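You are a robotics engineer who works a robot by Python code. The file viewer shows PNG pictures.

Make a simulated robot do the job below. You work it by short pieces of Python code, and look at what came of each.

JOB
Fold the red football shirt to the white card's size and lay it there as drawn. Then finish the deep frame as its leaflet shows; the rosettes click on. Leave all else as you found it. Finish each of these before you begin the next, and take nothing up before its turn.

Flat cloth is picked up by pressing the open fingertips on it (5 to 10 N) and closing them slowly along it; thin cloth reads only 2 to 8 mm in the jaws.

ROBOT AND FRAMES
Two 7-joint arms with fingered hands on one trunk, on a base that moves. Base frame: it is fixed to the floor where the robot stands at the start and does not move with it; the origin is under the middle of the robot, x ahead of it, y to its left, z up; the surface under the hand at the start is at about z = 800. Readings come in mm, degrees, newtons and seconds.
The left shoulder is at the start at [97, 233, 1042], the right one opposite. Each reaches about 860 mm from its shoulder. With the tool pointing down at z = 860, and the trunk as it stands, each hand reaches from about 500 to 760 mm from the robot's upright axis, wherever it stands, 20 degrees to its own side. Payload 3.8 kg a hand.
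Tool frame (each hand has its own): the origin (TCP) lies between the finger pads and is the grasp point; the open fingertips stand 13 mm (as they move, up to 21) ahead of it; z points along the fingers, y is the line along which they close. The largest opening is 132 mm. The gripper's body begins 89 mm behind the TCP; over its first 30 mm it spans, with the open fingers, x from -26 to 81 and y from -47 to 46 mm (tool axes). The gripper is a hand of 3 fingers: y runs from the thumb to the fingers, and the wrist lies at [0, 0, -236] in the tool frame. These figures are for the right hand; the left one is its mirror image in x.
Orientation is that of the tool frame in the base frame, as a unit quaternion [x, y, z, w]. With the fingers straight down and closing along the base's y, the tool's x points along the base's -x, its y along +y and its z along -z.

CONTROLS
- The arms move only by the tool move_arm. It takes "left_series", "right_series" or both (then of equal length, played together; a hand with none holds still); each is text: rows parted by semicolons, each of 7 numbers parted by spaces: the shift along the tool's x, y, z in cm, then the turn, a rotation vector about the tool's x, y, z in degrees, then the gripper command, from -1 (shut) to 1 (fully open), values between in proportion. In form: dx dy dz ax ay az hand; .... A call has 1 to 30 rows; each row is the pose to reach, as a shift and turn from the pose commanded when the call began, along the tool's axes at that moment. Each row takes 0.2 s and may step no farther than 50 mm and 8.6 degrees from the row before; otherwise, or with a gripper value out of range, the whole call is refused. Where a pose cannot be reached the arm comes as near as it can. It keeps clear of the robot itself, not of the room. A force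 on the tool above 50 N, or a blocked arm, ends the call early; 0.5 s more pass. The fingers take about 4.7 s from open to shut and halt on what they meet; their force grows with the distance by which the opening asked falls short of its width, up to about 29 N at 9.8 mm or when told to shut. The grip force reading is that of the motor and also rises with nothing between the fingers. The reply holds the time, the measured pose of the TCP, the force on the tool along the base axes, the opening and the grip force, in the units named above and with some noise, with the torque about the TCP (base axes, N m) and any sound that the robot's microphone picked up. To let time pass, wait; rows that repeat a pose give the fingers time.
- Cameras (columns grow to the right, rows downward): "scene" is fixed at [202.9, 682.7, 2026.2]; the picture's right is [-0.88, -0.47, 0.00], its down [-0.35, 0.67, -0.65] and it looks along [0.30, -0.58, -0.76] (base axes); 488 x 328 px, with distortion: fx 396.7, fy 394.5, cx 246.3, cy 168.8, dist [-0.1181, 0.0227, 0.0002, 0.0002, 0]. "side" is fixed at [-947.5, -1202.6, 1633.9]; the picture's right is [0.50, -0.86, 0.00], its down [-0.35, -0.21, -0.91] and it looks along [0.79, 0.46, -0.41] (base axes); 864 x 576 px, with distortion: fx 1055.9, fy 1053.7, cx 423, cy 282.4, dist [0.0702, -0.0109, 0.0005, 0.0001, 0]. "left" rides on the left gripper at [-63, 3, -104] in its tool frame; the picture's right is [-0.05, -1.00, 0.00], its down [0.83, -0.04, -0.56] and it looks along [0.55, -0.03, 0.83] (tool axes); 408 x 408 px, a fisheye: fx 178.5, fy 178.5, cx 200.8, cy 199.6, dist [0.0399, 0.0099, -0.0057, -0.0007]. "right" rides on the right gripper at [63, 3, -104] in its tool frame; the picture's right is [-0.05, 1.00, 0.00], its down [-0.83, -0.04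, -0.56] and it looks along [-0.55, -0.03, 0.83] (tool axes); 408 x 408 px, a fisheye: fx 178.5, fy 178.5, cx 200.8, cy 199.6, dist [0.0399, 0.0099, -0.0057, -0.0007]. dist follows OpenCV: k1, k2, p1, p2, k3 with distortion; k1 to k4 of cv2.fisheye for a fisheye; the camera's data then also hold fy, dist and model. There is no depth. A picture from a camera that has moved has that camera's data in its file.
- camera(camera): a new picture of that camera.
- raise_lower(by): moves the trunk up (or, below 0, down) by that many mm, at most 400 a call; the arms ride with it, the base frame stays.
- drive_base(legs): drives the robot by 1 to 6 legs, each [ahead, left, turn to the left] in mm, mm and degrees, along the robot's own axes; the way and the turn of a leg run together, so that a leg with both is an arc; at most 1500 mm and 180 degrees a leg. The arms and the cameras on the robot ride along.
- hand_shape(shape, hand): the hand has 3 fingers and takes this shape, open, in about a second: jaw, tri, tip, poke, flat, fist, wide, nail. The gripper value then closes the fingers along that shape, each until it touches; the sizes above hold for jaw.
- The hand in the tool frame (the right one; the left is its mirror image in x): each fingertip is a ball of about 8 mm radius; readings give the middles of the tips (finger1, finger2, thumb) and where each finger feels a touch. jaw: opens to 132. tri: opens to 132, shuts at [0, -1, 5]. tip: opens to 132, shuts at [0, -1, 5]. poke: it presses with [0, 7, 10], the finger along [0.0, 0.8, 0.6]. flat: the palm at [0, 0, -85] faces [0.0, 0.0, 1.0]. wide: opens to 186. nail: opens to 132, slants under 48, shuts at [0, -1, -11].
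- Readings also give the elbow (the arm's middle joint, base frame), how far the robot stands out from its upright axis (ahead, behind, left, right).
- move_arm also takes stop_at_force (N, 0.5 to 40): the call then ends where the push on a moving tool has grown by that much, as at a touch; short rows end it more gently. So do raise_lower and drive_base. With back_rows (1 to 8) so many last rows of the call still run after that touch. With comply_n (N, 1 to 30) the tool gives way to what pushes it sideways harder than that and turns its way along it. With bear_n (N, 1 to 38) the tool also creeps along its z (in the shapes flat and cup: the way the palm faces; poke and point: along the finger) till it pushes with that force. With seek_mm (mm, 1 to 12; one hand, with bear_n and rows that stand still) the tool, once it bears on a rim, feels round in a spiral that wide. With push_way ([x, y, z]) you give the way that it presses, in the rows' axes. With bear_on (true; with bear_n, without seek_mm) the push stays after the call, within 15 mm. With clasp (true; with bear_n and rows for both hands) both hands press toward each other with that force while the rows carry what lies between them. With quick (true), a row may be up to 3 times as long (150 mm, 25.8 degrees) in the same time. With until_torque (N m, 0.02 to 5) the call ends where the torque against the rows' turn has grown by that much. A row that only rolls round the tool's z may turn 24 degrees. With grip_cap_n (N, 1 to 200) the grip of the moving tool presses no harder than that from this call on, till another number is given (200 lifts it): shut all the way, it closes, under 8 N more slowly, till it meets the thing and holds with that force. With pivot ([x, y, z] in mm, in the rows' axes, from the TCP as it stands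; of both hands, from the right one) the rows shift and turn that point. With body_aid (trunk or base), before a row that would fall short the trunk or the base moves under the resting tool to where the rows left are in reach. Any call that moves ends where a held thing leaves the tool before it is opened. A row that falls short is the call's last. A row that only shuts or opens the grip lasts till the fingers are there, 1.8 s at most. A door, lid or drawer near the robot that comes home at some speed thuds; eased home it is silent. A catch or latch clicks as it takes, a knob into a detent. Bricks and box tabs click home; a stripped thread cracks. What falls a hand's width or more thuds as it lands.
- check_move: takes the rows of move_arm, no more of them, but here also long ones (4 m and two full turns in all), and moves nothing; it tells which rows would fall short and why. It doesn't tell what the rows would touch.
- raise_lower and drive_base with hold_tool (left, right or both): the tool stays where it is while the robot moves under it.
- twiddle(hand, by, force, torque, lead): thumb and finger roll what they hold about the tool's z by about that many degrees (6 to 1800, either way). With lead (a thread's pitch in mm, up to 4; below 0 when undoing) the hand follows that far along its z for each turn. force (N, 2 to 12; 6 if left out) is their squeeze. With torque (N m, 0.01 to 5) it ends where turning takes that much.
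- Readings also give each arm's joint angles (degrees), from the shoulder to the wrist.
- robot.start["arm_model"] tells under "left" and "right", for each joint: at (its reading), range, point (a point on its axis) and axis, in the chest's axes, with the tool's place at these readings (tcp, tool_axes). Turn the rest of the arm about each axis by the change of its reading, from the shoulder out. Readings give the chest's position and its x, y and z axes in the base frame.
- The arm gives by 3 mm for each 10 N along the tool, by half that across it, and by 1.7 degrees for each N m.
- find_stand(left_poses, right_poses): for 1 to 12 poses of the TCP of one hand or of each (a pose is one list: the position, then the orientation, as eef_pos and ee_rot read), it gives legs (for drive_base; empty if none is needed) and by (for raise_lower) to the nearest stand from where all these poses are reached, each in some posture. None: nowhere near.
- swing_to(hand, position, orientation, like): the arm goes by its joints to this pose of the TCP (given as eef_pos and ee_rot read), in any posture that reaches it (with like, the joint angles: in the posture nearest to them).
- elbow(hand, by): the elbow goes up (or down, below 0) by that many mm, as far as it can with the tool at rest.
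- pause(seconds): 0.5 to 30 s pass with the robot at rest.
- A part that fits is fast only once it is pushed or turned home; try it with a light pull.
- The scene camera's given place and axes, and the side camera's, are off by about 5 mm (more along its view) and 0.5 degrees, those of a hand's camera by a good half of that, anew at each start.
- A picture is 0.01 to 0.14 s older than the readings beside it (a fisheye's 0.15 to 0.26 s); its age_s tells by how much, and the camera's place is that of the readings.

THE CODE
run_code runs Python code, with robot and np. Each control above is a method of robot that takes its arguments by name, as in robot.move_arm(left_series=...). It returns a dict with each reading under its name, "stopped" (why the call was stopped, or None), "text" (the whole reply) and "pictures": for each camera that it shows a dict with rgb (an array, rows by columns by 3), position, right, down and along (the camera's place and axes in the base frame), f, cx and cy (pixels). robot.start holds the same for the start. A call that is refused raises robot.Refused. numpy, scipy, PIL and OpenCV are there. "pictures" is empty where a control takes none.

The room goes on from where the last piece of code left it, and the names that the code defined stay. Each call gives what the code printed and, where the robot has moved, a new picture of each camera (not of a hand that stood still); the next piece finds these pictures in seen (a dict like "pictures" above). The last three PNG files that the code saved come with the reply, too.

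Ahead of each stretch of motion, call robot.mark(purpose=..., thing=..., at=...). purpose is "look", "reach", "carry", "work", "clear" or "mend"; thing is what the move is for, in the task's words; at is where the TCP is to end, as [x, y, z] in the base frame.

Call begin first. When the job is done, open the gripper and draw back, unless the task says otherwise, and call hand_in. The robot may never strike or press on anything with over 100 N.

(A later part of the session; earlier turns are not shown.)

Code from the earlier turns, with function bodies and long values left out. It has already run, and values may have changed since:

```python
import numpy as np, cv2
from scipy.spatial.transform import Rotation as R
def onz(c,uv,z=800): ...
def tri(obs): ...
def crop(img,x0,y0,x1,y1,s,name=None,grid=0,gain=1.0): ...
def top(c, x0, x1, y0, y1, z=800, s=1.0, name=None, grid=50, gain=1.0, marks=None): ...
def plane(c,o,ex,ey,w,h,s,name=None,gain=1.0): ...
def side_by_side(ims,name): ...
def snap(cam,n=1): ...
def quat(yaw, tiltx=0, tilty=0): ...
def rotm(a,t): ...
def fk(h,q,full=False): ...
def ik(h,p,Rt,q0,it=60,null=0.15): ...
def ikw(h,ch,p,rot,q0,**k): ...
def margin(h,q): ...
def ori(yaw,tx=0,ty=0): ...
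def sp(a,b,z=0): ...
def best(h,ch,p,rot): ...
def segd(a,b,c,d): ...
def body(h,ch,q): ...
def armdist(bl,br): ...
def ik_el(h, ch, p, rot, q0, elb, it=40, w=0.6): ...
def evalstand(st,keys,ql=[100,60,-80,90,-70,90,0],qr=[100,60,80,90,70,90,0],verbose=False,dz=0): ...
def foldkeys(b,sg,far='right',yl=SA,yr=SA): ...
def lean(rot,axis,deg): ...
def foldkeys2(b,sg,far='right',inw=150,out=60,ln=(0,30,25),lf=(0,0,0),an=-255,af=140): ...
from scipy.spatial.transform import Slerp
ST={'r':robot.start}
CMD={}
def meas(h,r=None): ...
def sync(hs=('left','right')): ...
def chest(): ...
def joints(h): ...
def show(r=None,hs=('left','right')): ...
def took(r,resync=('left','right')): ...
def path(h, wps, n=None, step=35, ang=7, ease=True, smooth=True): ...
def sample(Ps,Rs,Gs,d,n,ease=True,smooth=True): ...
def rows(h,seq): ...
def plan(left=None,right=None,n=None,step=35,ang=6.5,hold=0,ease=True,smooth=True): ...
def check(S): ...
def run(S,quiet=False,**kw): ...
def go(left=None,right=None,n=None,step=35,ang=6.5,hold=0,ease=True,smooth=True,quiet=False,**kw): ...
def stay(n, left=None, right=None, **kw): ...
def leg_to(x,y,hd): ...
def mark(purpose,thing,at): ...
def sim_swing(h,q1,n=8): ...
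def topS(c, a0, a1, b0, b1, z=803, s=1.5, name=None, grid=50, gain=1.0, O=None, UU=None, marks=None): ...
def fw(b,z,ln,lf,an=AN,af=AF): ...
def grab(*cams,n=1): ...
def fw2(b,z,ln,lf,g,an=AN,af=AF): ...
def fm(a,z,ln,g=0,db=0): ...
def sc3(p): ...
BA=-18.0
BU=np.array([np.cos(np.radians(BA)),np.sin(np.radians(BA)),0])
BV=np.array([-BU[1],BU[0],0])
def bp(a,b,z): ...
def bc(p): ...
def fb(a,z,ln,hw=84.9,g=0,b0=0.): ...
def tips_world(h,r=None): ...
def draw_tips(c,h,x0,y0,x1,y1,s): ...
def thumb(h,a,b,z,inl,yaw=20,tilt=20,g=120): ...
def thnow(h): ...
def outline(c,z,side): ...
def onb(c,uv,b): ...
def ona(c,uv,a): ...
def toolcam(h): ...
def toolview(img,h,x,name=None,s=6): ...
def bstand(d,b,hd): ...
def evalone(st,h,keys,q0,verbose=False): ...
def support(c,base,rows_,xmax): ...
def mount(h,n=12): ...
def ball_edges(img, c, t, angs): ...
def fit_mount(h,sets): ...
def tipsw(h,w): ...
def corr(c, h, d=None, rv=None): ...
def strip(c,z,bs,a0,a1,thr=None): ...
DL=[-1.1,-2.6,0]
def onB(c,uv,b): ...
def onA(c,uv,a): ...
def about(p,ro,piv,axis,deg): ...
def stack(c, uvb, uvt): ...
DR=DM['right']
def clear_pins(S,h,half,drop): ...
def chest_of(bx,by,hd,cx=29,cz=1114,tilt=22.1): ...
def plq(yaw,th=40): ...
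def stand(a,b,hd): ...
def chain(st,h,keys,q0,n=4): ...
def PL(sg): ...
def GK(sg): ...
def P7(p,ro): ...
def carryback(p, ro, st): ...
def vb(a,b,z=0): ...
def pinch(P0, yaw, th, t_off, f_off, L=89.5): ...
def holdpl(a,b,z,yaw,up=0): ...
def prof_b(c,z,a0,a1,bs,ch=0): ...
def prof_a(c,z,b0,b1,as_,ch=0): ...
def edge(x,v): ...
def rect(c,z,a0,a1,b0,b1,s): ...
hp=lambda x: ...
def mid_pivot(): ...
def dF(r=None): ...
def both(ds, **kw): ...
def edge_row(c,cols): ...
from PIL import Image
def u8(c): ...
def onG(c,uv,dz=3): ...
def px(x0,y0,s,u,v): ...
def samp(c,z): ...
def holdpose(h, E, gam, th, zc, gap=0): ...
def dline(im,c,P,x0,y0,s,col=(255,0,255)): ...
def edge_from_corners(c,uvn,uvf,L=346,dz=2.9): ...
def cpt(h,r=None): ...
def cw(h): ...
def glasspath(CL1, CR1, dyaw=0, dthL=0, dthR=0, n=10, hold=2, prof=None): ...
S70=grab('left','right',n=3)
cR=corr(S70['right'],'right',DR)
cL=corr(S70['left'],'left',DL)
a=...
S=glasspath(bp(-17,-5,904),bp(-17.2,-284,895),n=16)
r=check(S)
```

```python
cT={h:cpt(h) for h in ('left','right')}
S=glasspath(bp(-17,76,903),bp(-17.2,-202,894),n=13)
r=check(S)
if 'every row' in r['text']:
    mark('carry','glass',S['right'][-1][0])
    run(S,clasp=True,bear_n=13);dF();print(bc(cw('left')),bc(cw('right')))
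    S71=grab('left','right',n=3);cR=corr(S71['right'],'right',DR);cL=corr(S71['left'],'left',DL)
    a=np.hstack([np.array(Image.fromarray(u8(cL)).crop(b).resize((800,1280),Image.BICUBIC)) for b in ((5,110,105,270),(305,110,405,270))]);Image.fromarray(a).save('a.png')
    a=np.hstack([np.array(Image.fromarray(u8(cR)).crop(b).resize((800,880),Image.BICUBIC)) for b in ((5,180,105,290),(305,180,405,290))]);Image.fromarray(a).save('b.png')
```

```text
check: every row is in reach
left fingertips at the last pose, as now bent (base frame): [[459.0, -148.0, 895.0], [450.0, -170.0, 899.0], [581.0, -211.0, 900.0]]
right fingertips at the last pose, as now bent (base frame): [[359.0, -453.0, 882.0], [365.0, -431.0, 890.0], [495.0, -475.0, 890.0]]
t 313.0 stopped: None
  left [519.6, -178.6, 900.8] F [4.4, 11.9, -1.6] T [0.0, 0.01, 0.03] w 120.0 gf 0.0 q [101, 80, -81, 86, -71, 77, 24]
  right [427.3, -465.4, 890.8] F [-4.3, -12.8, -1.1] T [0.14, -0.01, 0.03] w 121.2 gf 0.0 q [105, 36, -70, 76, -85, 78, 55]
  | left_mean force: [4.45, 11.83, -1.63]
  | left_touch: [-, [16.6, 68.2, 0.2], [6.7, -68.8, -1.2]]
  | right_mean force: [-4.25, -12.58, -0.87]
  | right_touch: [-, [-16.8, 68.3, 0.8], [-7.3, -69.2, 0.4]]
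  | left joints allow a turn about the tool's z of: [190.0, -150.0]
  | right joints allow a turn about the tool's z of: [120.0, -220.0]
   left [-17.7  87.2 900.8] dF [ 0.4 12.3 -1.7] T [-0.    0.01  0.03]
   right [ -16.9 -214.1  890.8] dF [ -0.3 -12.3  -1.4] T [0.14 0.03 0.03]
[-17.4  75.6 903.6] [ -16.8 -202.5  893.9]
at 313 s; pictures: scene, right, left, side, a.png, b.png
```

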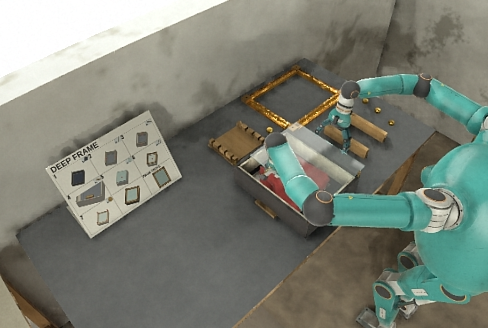

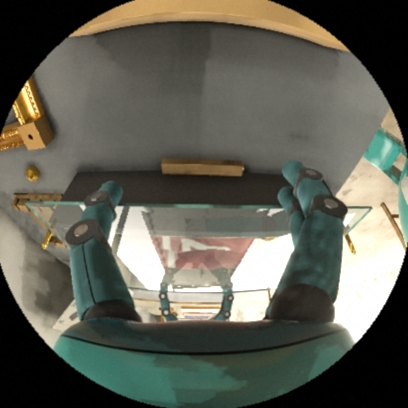

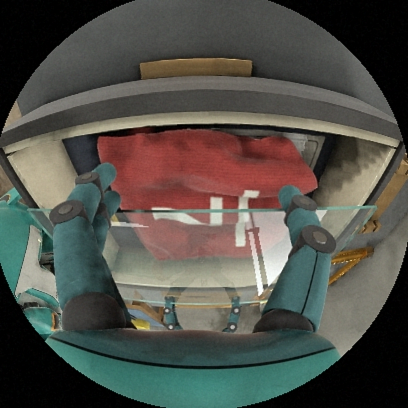

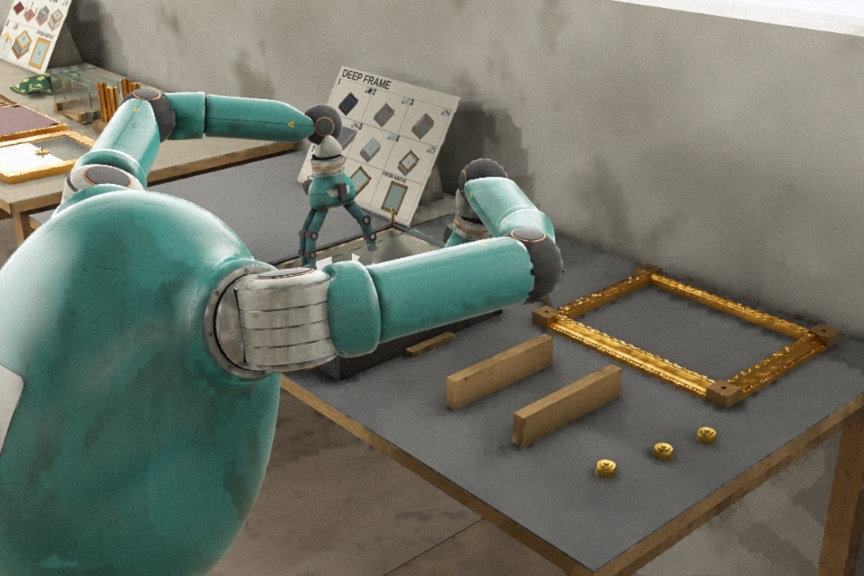

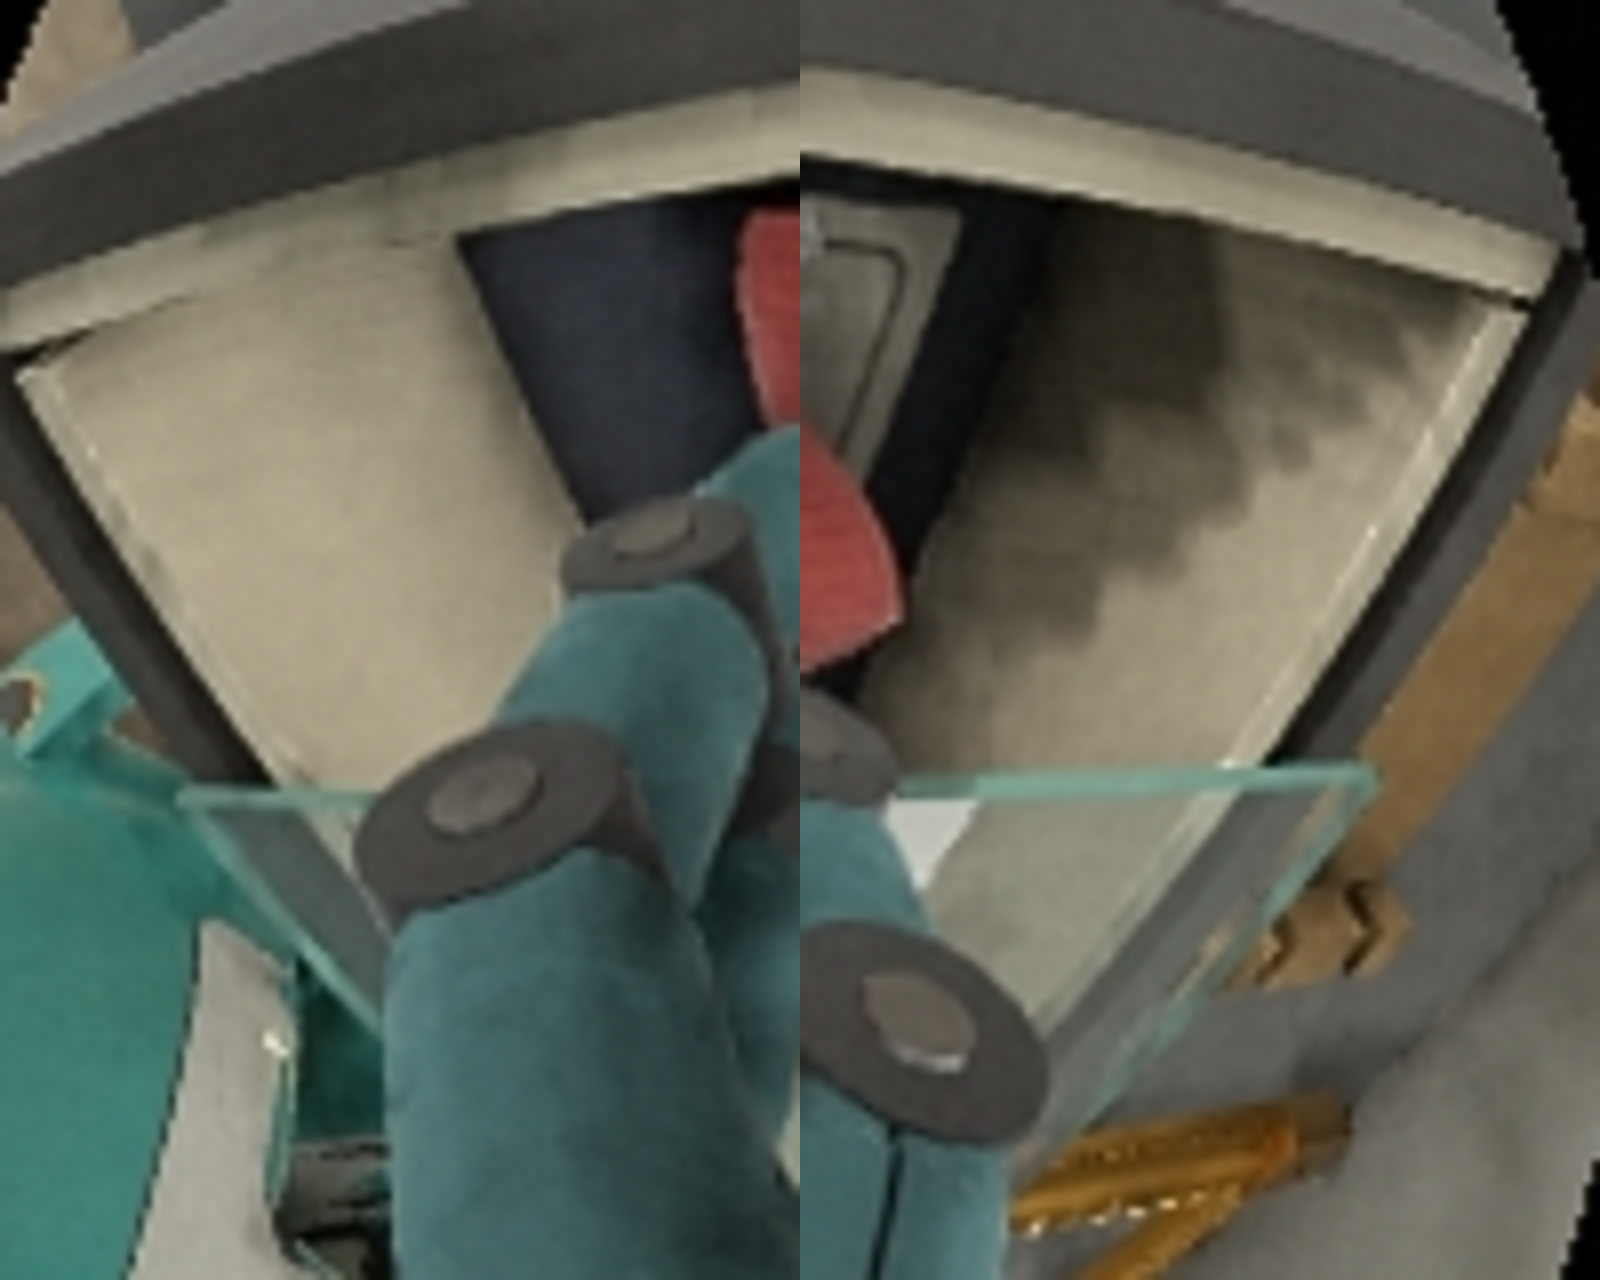

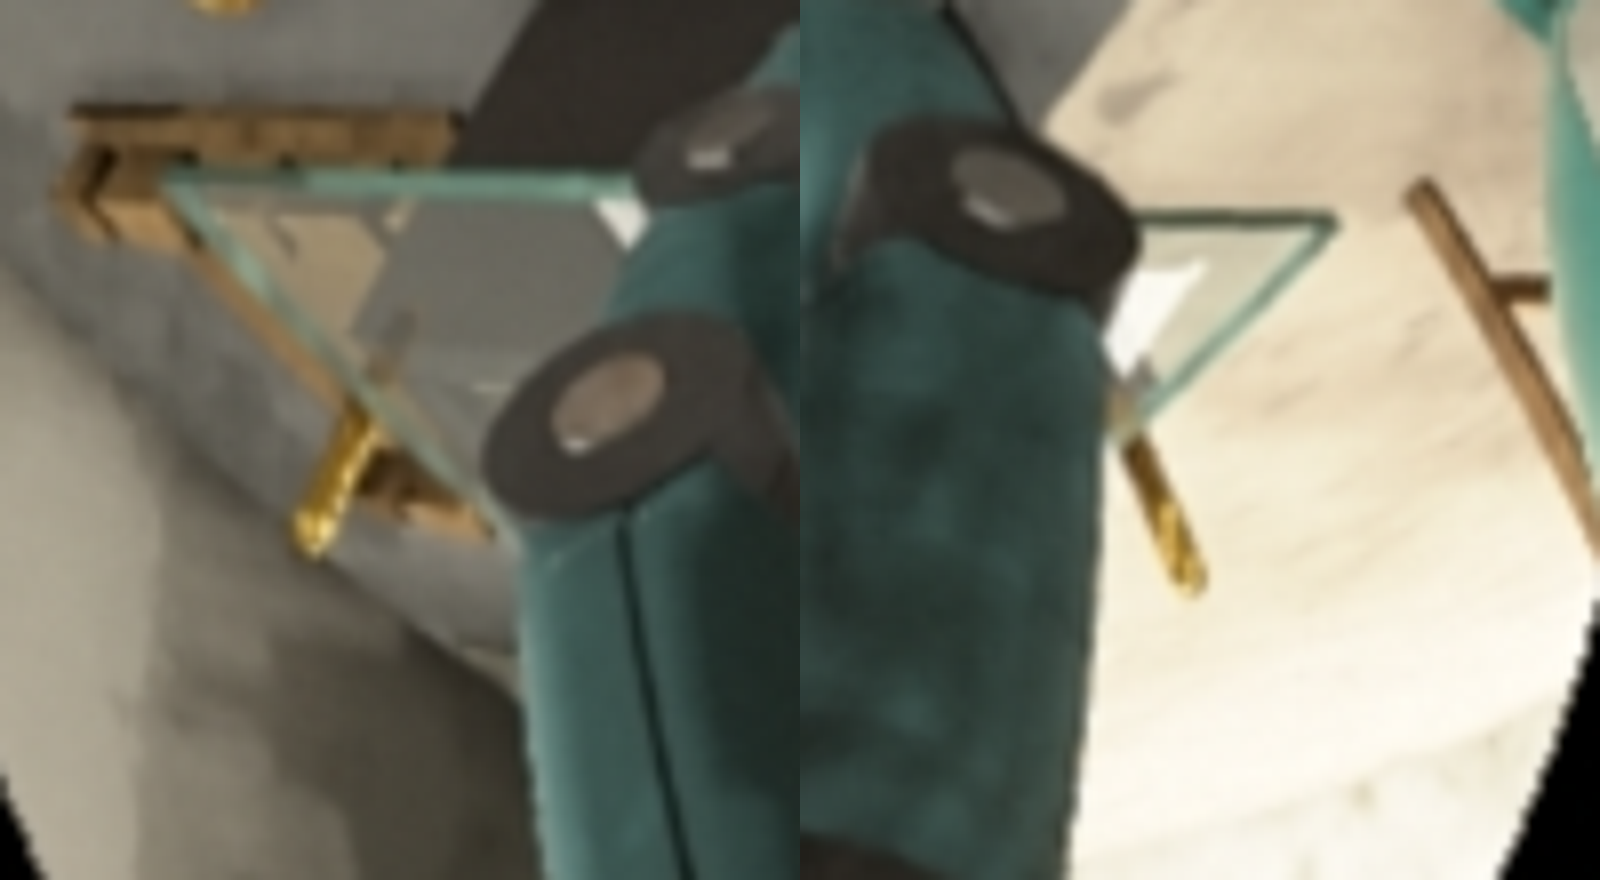

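```python
pl=lambda u,v: px(5,110,8,u,v) if u<800 else px(305,110,8,u-800,v)
pr=lambda u,v: px(5,180,8,u,v) if u<800 else px(305,180,8,u-800,v)
print('glass L',edge_from_corners(cL,pl(180,797),pl(1379,775),dz=0))
for zz in (893,896):
    print(zz,'liner outer edge near',[bc(onz(cL,pl(*p),zz-3.5)) for p in ((15,378),(140,585),(268,783))],'far',[bc(onz(cL,pl(*p),zz-3.5)) for p in ((1528,315),(1400,552),(1270,762))])
    print(zz,'rim outer near',[bc(onz(cL,pl(*p),zz)) for p in ((0,500),(80,620),(180,778))],'far',[bc(onz(cL,pl(*p),zz)) for p in ((1597,365),(1500,545),(1357,760))])
    print(zz,'left liner outer',[bc(onz(cL,pl(*p),zz)) for p in ((0,290),(400,160),(790,72),(810,68),(1200,135),(1565,240))])
print('glass R',edge_from_corners(cR,pr(1338,220),pr(160,180),dz=0))
print('pins R',edge_from_corners(cR,pr(1190,580),pr(315,533),L=360,dz=0))
print('pins R lower',edge_from_corners(cR,pr(1137,455),pr(362,425),L=360,dz=0))
```

```text
glass L (array([-187.3,   77.8,  906.8]), array([158.7,  74.5, 906.8]), array([-14.3,  76.2, 906.8]))
893 liner outer edge near [array([-194.8,  129.5,  889.5]), array([-194.6,   98. ,  889.5]), array([-197.1,   62.4,  889.5])] far [array([160.8, 130.8, 889.5]), array([161.4,  96.1, 889.5]), array([163.2,  59.2, 889.5])]
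893 rim outer near [array([-208.3,  115.8,  893. ]), array([-207.8,   96.1,  893. ]), array([-211.5,   66.9,  893. ])] far [array([176.1, 128.3, 893. ]), array([177.6, 101. , 893. ]), array([178.1,  62.5, 893. ])]
893 left liner outer [array([-182.1,  141.3,  893. ]), array([-113.3,  141.8,  893. ]), array([-72.5, 142.1, 893. ]), array([ 48.4, 141. , 893. ]), array([ 90.6, 141.7, 893. ]), array([155. , 141.8, 893. ])]
896 liner outer edge near [array([-189.5,  130.6,  892.5]), array([-189.3,  100.1,  892.5]), array([-191.7,   65.5,  892.5])] far [array([155.6, 131.9, 892.5]), array([156.2,  98.3, 892.5]), array([158. ,  62.4, 892.5])]
896 rim outer near [array([-202.4,  117.4,  896. ]), array([-201.9,   98.3,  896. ]), array([-205.5,   70. ,  896. ])] far [array([170.3, 129.5, 896. ]), array([171.7, 103.1, 896. ]), array([172.2,  65.8, 896. ])]
896 left liner outer [array([-177. ,  142.2,  896. ]), array([-110.3,  142.6,  896. ]), array([-70.8, 142.9, 896. ]), array([ 46.5, 141.9, 896. ]), array([ 87.4, 142.5, 896. ]), array([149.8, 142.6, 896. ])]
glass R (array([-188.7, -205. ,  898.1]), array([ 157.3, -202.5,  898.1]), array([ -15.7, -203.8,  898.1]))
pins R (array([-200.7, -145.9,  919.4]), array([ 159.3, -149.2,  919.4]), array([ -20.7, -147.5,  919.4]))
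pins R lower (array([-196.4, -149.2,  899.2]), array([ 163.6, -145.5,  899.2]), array([ -16.4, -147.4,  899.2]))
at 313 s; pictures: none, as the robot has not moved
```

```python
print(edge_from_corners(cL,pl(180,797),pl(1379,775),dz=2.9)[2],edge_from_corners(cR,pr(1338,220),pr(160,180),dz=2.9)[2])
cT={h:cpt(h) for h in ('left','right')}
l0,r0=bc(cw('left')),bc(cw('right'))
S=glasspath(bp(l0[0]-0.2,l0[1]+1,l0[2]-12.5),bp(r0[0]+0.5,r0[1]+1,r0[2]-5.5),n=7,hold=3)
# take out the slight roll on the way
for h in S:
    for i,(p,ro,g) in enumerate(S[h]): S[h][i]=(p,lean(ro,BV,0.45*min(1,(i+1)/4)),g)
mark('carry','glass',S['right'][-1][0])
run(S,clasp=True,bear_n=11);dF();print(bc(cw('left')),bc(cw('right')))
S72=grab('left','right',n=3);cR=corr(S72['right'],'right',DR);cL=corr(S72['left'],'left',DL)
a=np.hstack([np.array(Image.fromarray(u8(cL)).crop(b).resize((800,1280),Image.BICUBIC)) for b in ((5,110,105,270),(305,110,405,270))]);Image.fromarray(a).save('a.png')
a=np.hstack([np.array(Image.fromarray(u8(cR)).crop(b).resize((800,880),Image.BICUBIC)) for b in ((5,180,105,290),(305,180,405,290))]);Image.fromarray(a).save('b.png')
```

```text
[-17.2  76.2 906.8] [ -18.9 -203.8  898.1]
t 315.3 stopped: None
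  left [520.4, -177.3, 889.0] F [4.1, 9.9, -1.9] T [-0.03, 0.05, 0.07] w 119.4 gf 0.0 q [100, 79, -81, 85, -72, 77, 23]
  right [427.8, -464.5, 885.4] F [-3.9, -10.3, -0.7] T [0.08, -0.03, 0.08] w 120.4 gf 0.1 q [104, 36, -70, 75, -85, 78, 55]
  | left_mean force: [4.07, 9.98, -1.84]
  | left_touch: [-, [16.8, 68.3, 0.5], [6.2, -68.5, -1.9]]
  | right_mean force: [-4.2, -10.47, -0.78]
  | right_touch: [-, [-17.3, 67.0, 0.5], [-7.2, -69.6, 0.1]]
  | left joints allow a turn about the tool's z of: [190.0, -150.0]
  | right joints allow a turn about the tool's z of: [120.0, -220.0]
   left [-17.4  88.7 889. ] dF [ 0.6 10.4 -1.9] T [-0.04  0.04  0.07]
   right [ -16.7 -213.1  885.4] dF [ -0.9 -10.2  -1.3] T [ 0.09 -0.    0.08]
[-17.9  77.3 891.7] [ -17.1 -201.3  888.2]
at 315 s; pictures: scene, right, left, side, a.png, b.png
```

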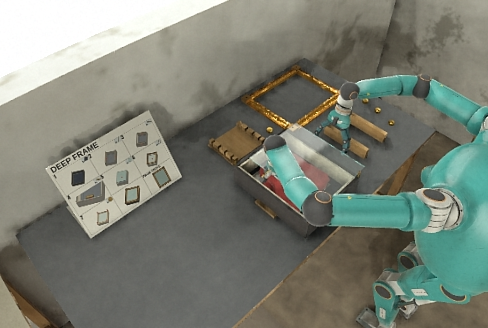

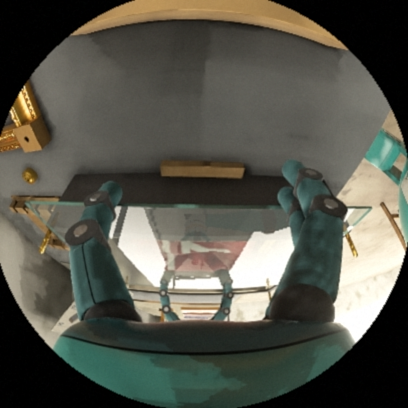

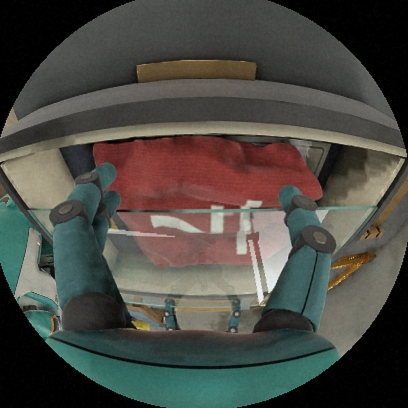

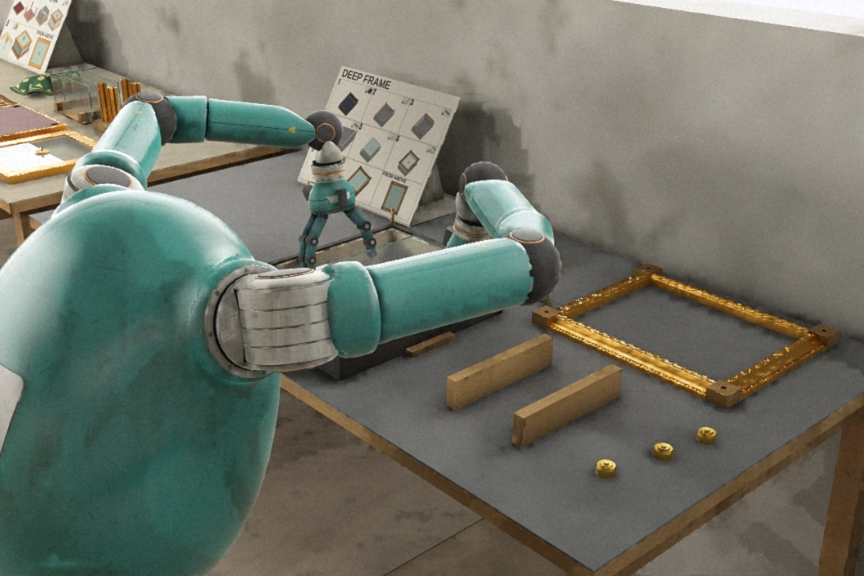

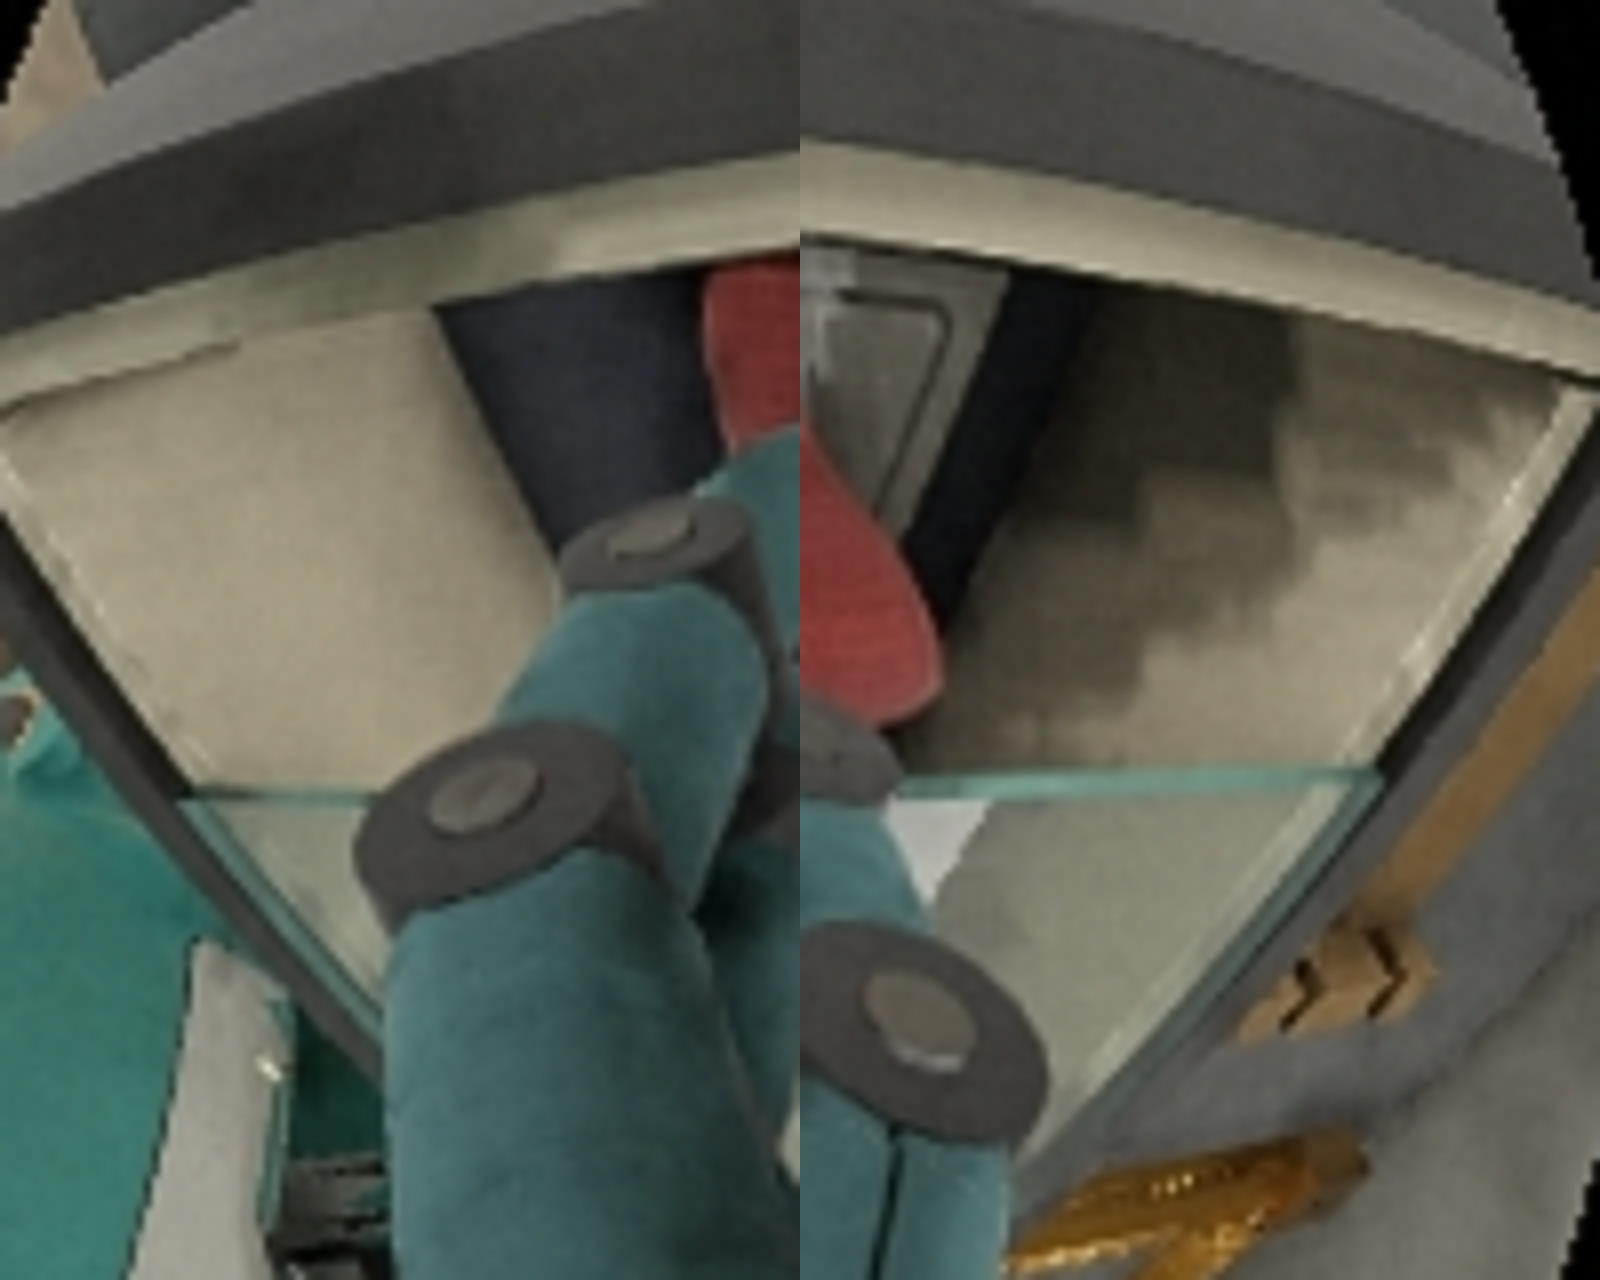

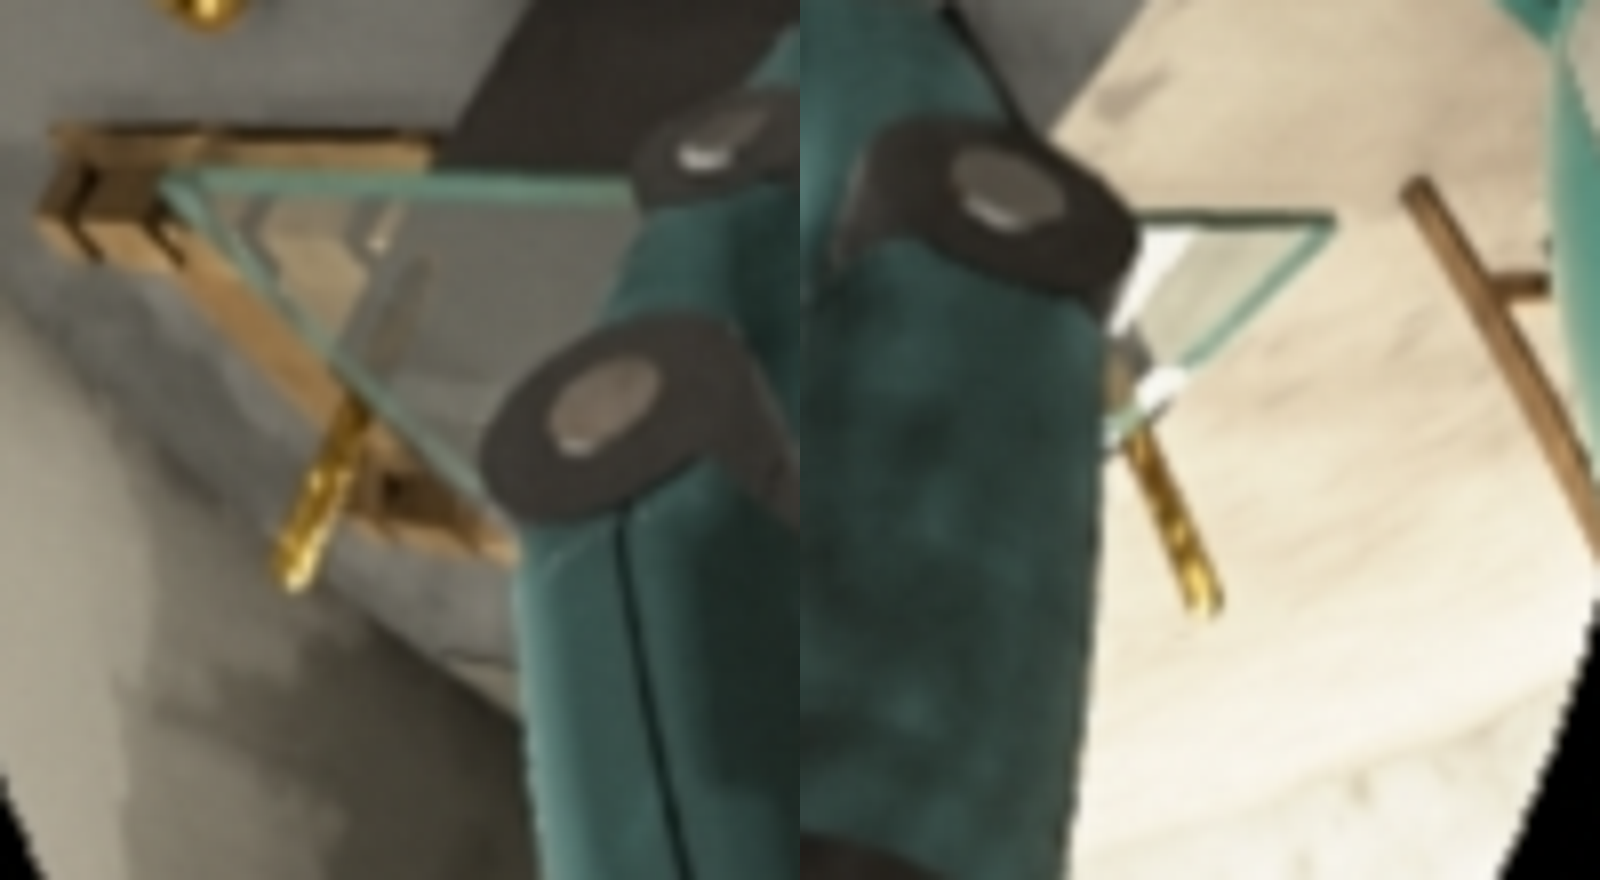

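```python
S=both([(0,0,-0.8),(0,0,-1.7),(0,0,-2.5),(0,0,-2.5),(0,0,-2.5)])
run(S,clasp=True,bear_n=8);dF();cT={h:cpt(h) for h in ('left','right')};print(bc(cw('left')),bc(cw('right')))
for h in ('left','right'): print(h,[bc(t) for t in tips_world(h)])
```

```text
t 316.8 stopped: None
  left [520.2, -177.3, 887.6] F [3.1, 7.5, 0.2] T [-0.02, 0.06, 0.1] w 120.4 gf 0.1 q [100, 79, -81, 85, -71, 76, 23]
  right [426.7, -464.4, 883.5] F [-3.6, -7.9, -0.1] T [0.11, -0.03, 0.02] w 119.2 gf 0.0 q [104, 36, -70, 75, -85, 78, 55]
  | left_mean force: [2.94, 7.38, 0.29]
  | left_touch: [-, [18.3, 68.4, 0.8], [7.6, -69.7, -1.3]]
  | right_mean force: [-3.28, -7.63, -0.33]
  | right_touch: [-, [-17.2, 67.1, 0.0], [-6.9, -70.3, -2.1]]
  | left joints allow a turn about the tool's z of: [190.0, -150.0]
  | right joints allow a turn about the tool's z of: [120.0, -220.0]
   left [-17.5  88.6 887.6] dF [0.4 7.6 0.2] T [-0.04  0.05  0.1 ]
   right [ -17.7 -213.3  883.5] dF [-0.9 -7.3 -0.8] T [0.11 0.01 0.02]
[-17.8  75.9 890.3] [ -17.  -202.   887.9]
left [array([-84.4, 103.7, 879.8]), array([-85.7,  80.2, 883.8]), array([ 51.6,  82.8, 883.8])]
right [array([ -85.2, -227.6,  874. ]), array([ -85.9, -205. ,  881.1]), array([  52.5, -207.2,  880. ])]
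at 317 s; pictures: scene, side
```

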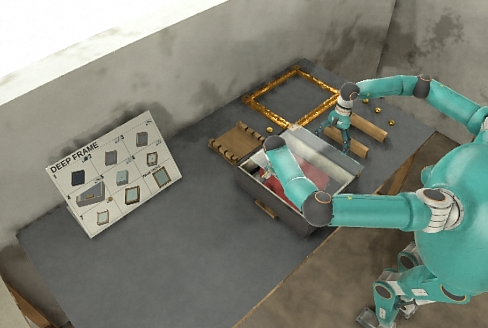

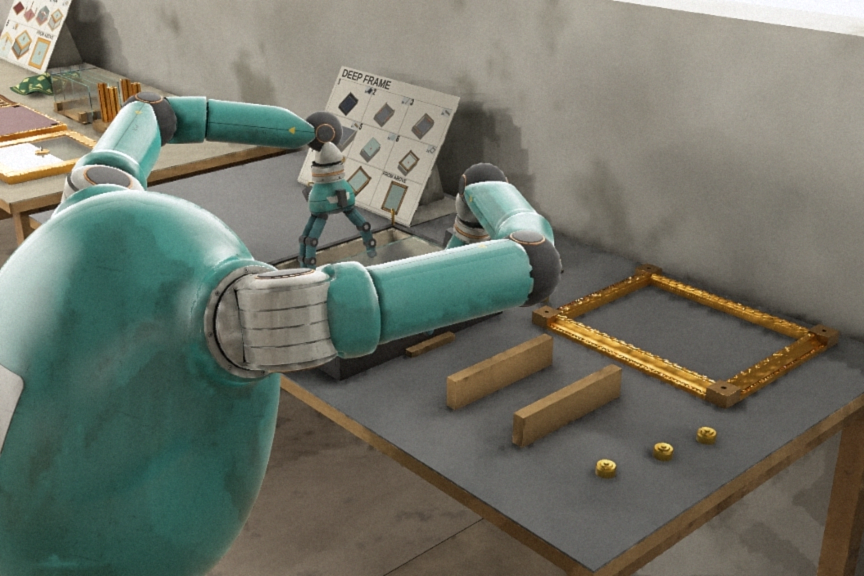

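```python
sync()
pl0,rl0=CMD['left'];pr0,rr0=CMD['right']
mark('clear','glass',pl0+vb(0,9,70))
S={'left':[(pl0+vb(0,x,0),rl0,120) for x in (2.5,5.5,9)],'right':[(pr0+vb(0,-x,0),rr0,120) for x in (2.5,5.5,9)]}
rPush=ori(BA+94.4)
tipm=(np.array(ST['r']['right_fingertips'][1])+np.array(ST['r']['right_fingertips'][2]))/2
def pushpose(b,z): return bp(-17,b,z)-rPush.apply(tipm)
pP=pushpose(-214,895)
for i,s in enumerate((0.15,0.4,0.7,0.92,1,1,1)):
    S['left'].append((pl0+vb(0,9+12*s*s,75*s),rl0,120))
    S['right'].append(((pr0+vb(0,-9,0))*(1-s)+pP*s,Slerp([0,1],R.concatenate([rr0,rPush]))(s),120))
run(S);dF()
for h in ('left','right'): print(h,[bc(t) for t in tips_world(h)])
S73=grab('left','right',n=2)
Image.fromarray(np.hstack([u8(S73['left']),u8(S73['right'])])).resize((1632,816),Image.LANCZOS).save('c.png')
```

```text
t 318.9 stopped: None
  left [525.3, -160.6, 962.4] F [0.3, 0.1, 0.0] T [0.0, 0.06, -0.03] w 120.4 gf 0.1 q [105, 82, -77, 82, -69, 86, 21]
  right [425.7, -467.1, 901.0] F [-0.1, -0.5, 0.5] T [0.09, -0.01, -0.01] w 120.4 gf 0.0 q [112, 28, -76, 68, -87, 89, 57]
  | left_mean force: [0.23, 0.1, 0.04]
  | right_mean force: [-0.3, -0.61, 0.59]
  | left joints allow a turn about the tool's z of: [190.0, -150.0]
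  | right joints allow a turn about the tool's z of: [110.0, -230.0]
   left [-17.9 106.1 962.4] dF [ 0.  -0.2 -0. ] T [-0.02  0.06 -0.03]
   right [ -17.9 -216.2  901. ] dF [-0.2  0.3  0.1] T [ 0.09  0.02 -0.01]
left [array([-84.6, 121.6, 954.4]), array([-86.1,  98.1, 958.5]), array([ 51.1,  99.8, 959.1])]
right [array([ -85.1, -232.9,  894.8]), array([ -86.9, -210.5,  895.4]), array([  52. , -210.5,  897.6])]
at 319 s; pictures: scene, right, left, side, c.png
```

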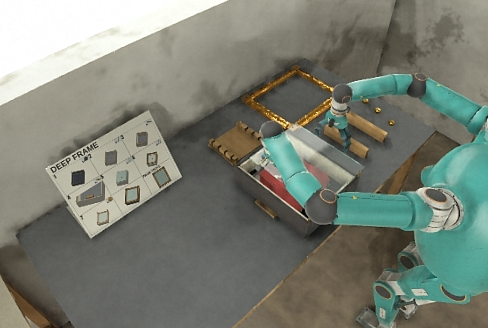

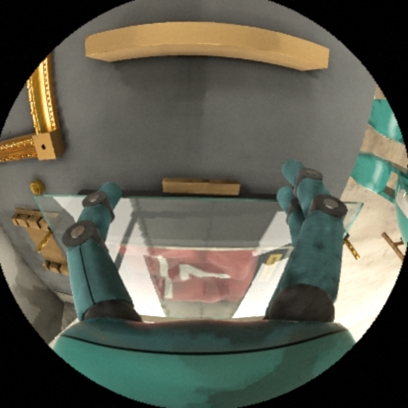

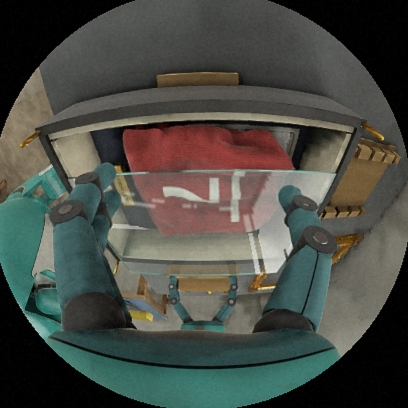

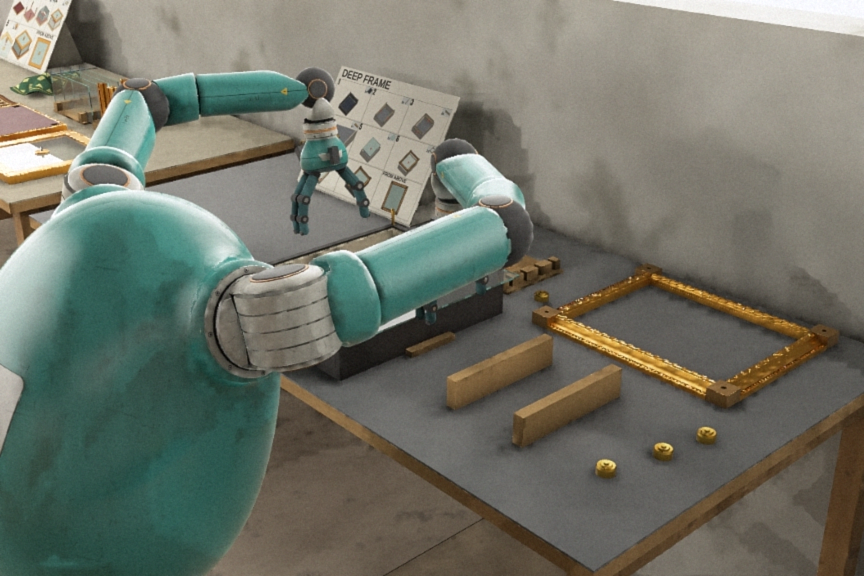

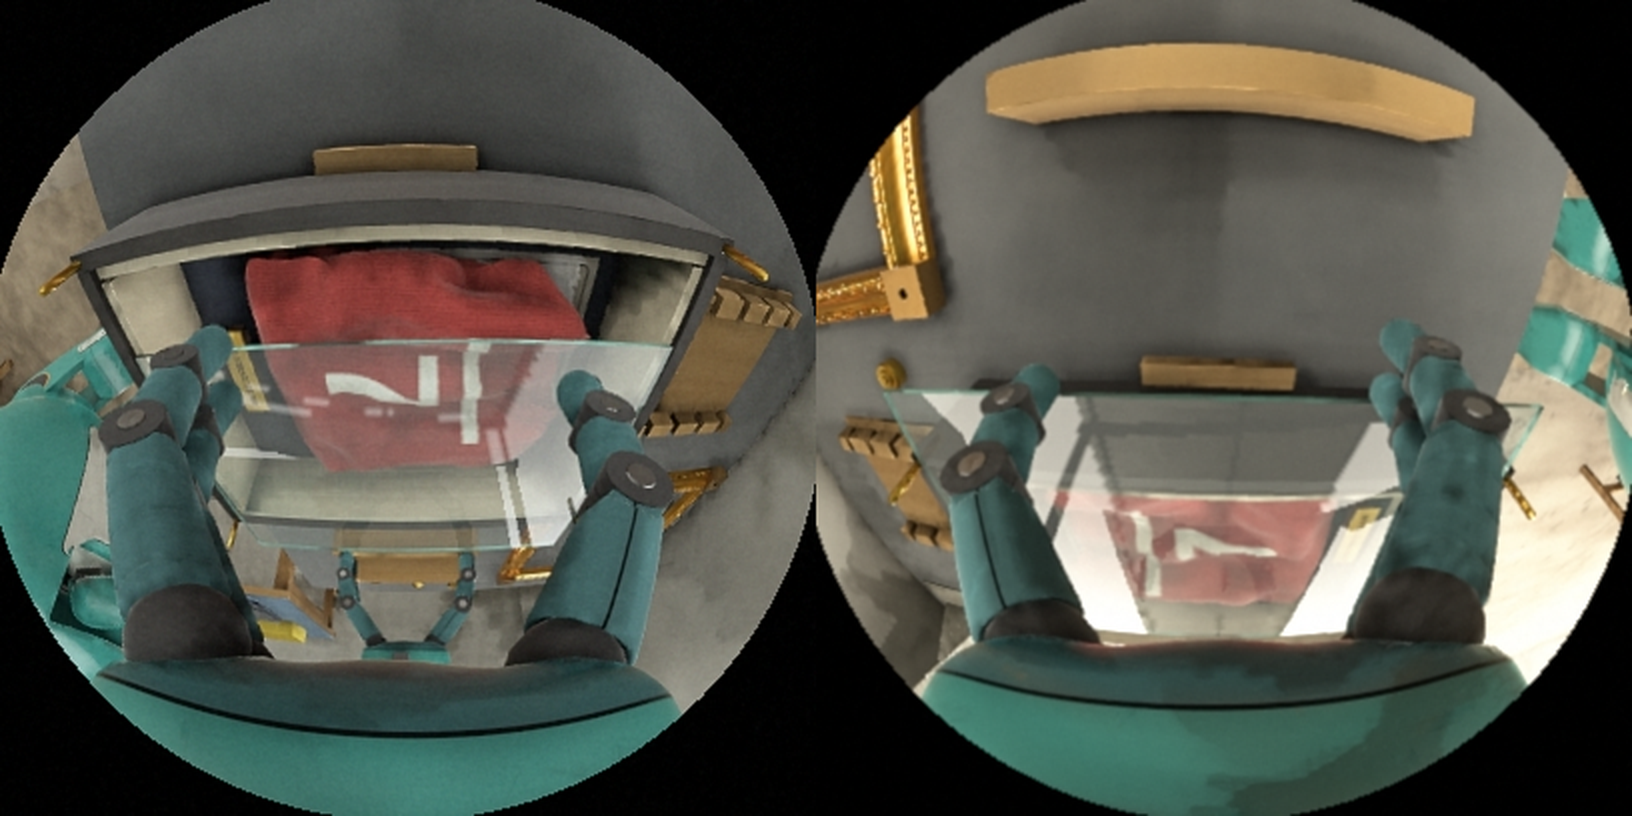

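```python
cR=corr(S73['right'],'right',DR)
print(edge_from_corners(cR,((1541-816)/2-.5,406/2-.5),((884-816)/2-.5,391/2-.5),dz=0))
sync();F0={h:np.array(ST['r'][h+'_mean force']) for h in ('left','right')}
tp=np.array(ST['r']['right_fingertips']);tipm=(tp[1]+tp[2])/2
d=CMD['right'][1].apply(tp[2]-tp[1]);roll=np.degrees(np.arctan2(d[2],d@BU));print(roll,np.degrees(np.arctan2(d@BV,d@BU)))
rPush=lean(CMD['right'][1],BV,roll)
bs=[-209.5,-207.5,-204,-199,-193.5,-188,-182.5,-177,-172,-168,-166,-166]
S={'right':[(pushpose(b,893.6),rPush,120) for b in bs]}
mark('work','glass',S['right'][-1][0])
run(S,stop_at_force=6);dF();print([bc(t) for t in tips_world('right')])
```

```text
(array([-189.7, -202.6,  891.1]), array([ 156.3, -201.6,  891.1]), array([ -16.7, -202.1,  891.1]))
0.9242045192485331 0.006447932824758127
t 321.8 stopped: None
  right [439.4, -425.3, 898.5] F [-0.6, -1.9, 1.3] T [0.13, -0.03, -0.03] w 122.4 gf 0.7 q [114, 19, -76, 57, -86, 90, 56]
  | right_touch: [-, [-17.2, 67.5, 10.1], [-7.0, -69.9, 7.4]]
  | right joints allow a turn about the tool's z of: [120.0, -220.0]
   left [-18.1 106.2 962.2] dF [0.1 0.1 0.1] T [-0.04  0.05 -0.02]
   right [ -17.8 -172.2  898.5] dF [ 0.1 -1.3  0.7] T [ 0.13  0.01 -0.03]
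[array([ -85.1, -188.9,  893.6]), array([ -86.9, -166.5,  894.1]), array([  51.6, -166.5,  892.9])]
at 322 s; pictures: scene, right, side
```

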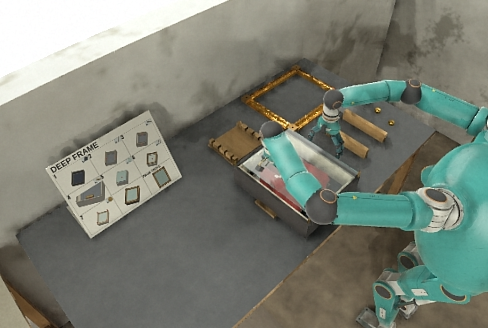

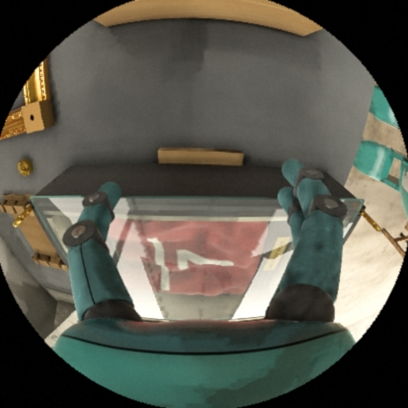

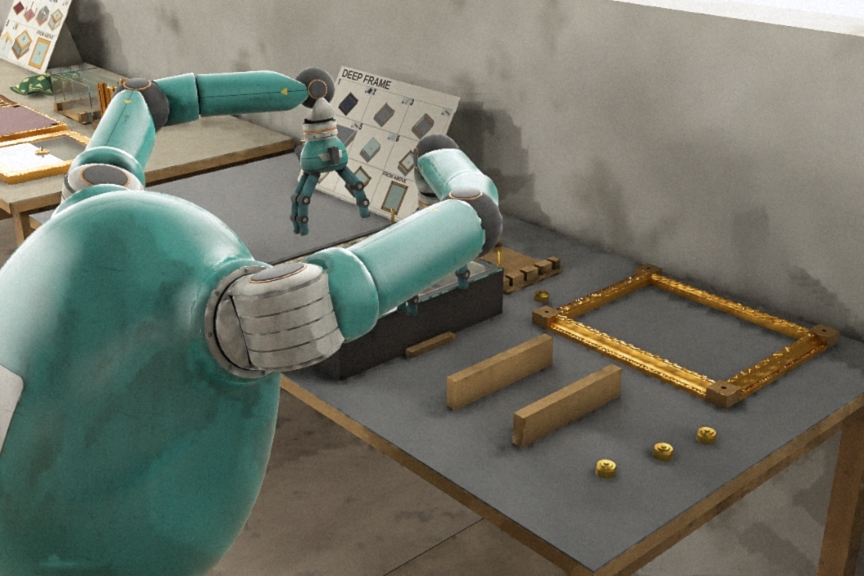

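```python
rPush=lean(rPush,BV,-0.4)
bs=[(-164,894.3),(-161,894.8),(-158,894.8),(-155,894.8),(-152,894.8),(-149,894.8),(-146.5,894.8),(-144,894.8),(-142,894.8),(-142,894.8),(-142,894.8)]
S={'right':[(pushpose(b,z),rPush,120) for b,z in bs]}
mark('work','glass',S['right'][-1][0])
run(S,stop_at_force=6);dF();print([bc(t) for t in tips_world('right')])
S74=grab('left','right',n=3);cR=corr(S74['right'],'right',DR);cL=corr(S74['left'],'left',DL)
Image.fromarray(np.hstack([u8(S74['left']),u8(S74['right'])])).resize((1632,816),Image.LANCZOS).save('c.png')
a=np.hstack([np.array(Image.fromarray(u8(cL)).crop(b).resize((800,800),Image.BICUBIC)) for b in ((15,100,115,200),(295,95,395,195))]);Image.fromarray(a).save('a.png')
a=np.hstack([np.array(Image.fromarray(u8(cR)).crop(b).resize((800,800),Image.BICUBIC)) for b in ((5,160,105,260),(305,160,405,260))]);Image.fromarray(a).save('b.png')
```

```text
** ended off plan
t 323.6 stopped: stopped in row 7 (right hand): the force on the tool changed by as much as was asked; the commanded pose now lies on the row's line, as far along as the tool got
  right [442.5, -415.8, 899.0] F [-0.7, -2.7, -0.4] T [0.07, 0.06, -0.17] w 119.0 gf 0.8 q [115, 17, -76, 54, -86, 90, 56]
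  | right_touch: [-, -, [-5.1, -73.6, 12.6]]
  | right joints allow a turn about the tool's z of: [120.0, -220.0]
  | stopped in row 7 (right hand): the force on the tool changed by as much as was asked; the commanded pose now lies on the row's line, as far along as the tool got
   left [-18.  106.2 962.2] dF [ 0.   0.1 -0. ] T [-0.03  0.04 -0.02]
   right [ -17.7 -162.2  899. ] dF [ 0.3 -2.1 -1. ] T [ 0.05  0.08 -0.17]
[array([ -84.1, -178.9,  893.6]), array([ -85.2, -155.5,  893.6]), array([  49.2, -157.8,  893.2])]
at 324 s; pictures: scene, right, side, c.png, a.png, b.png
```

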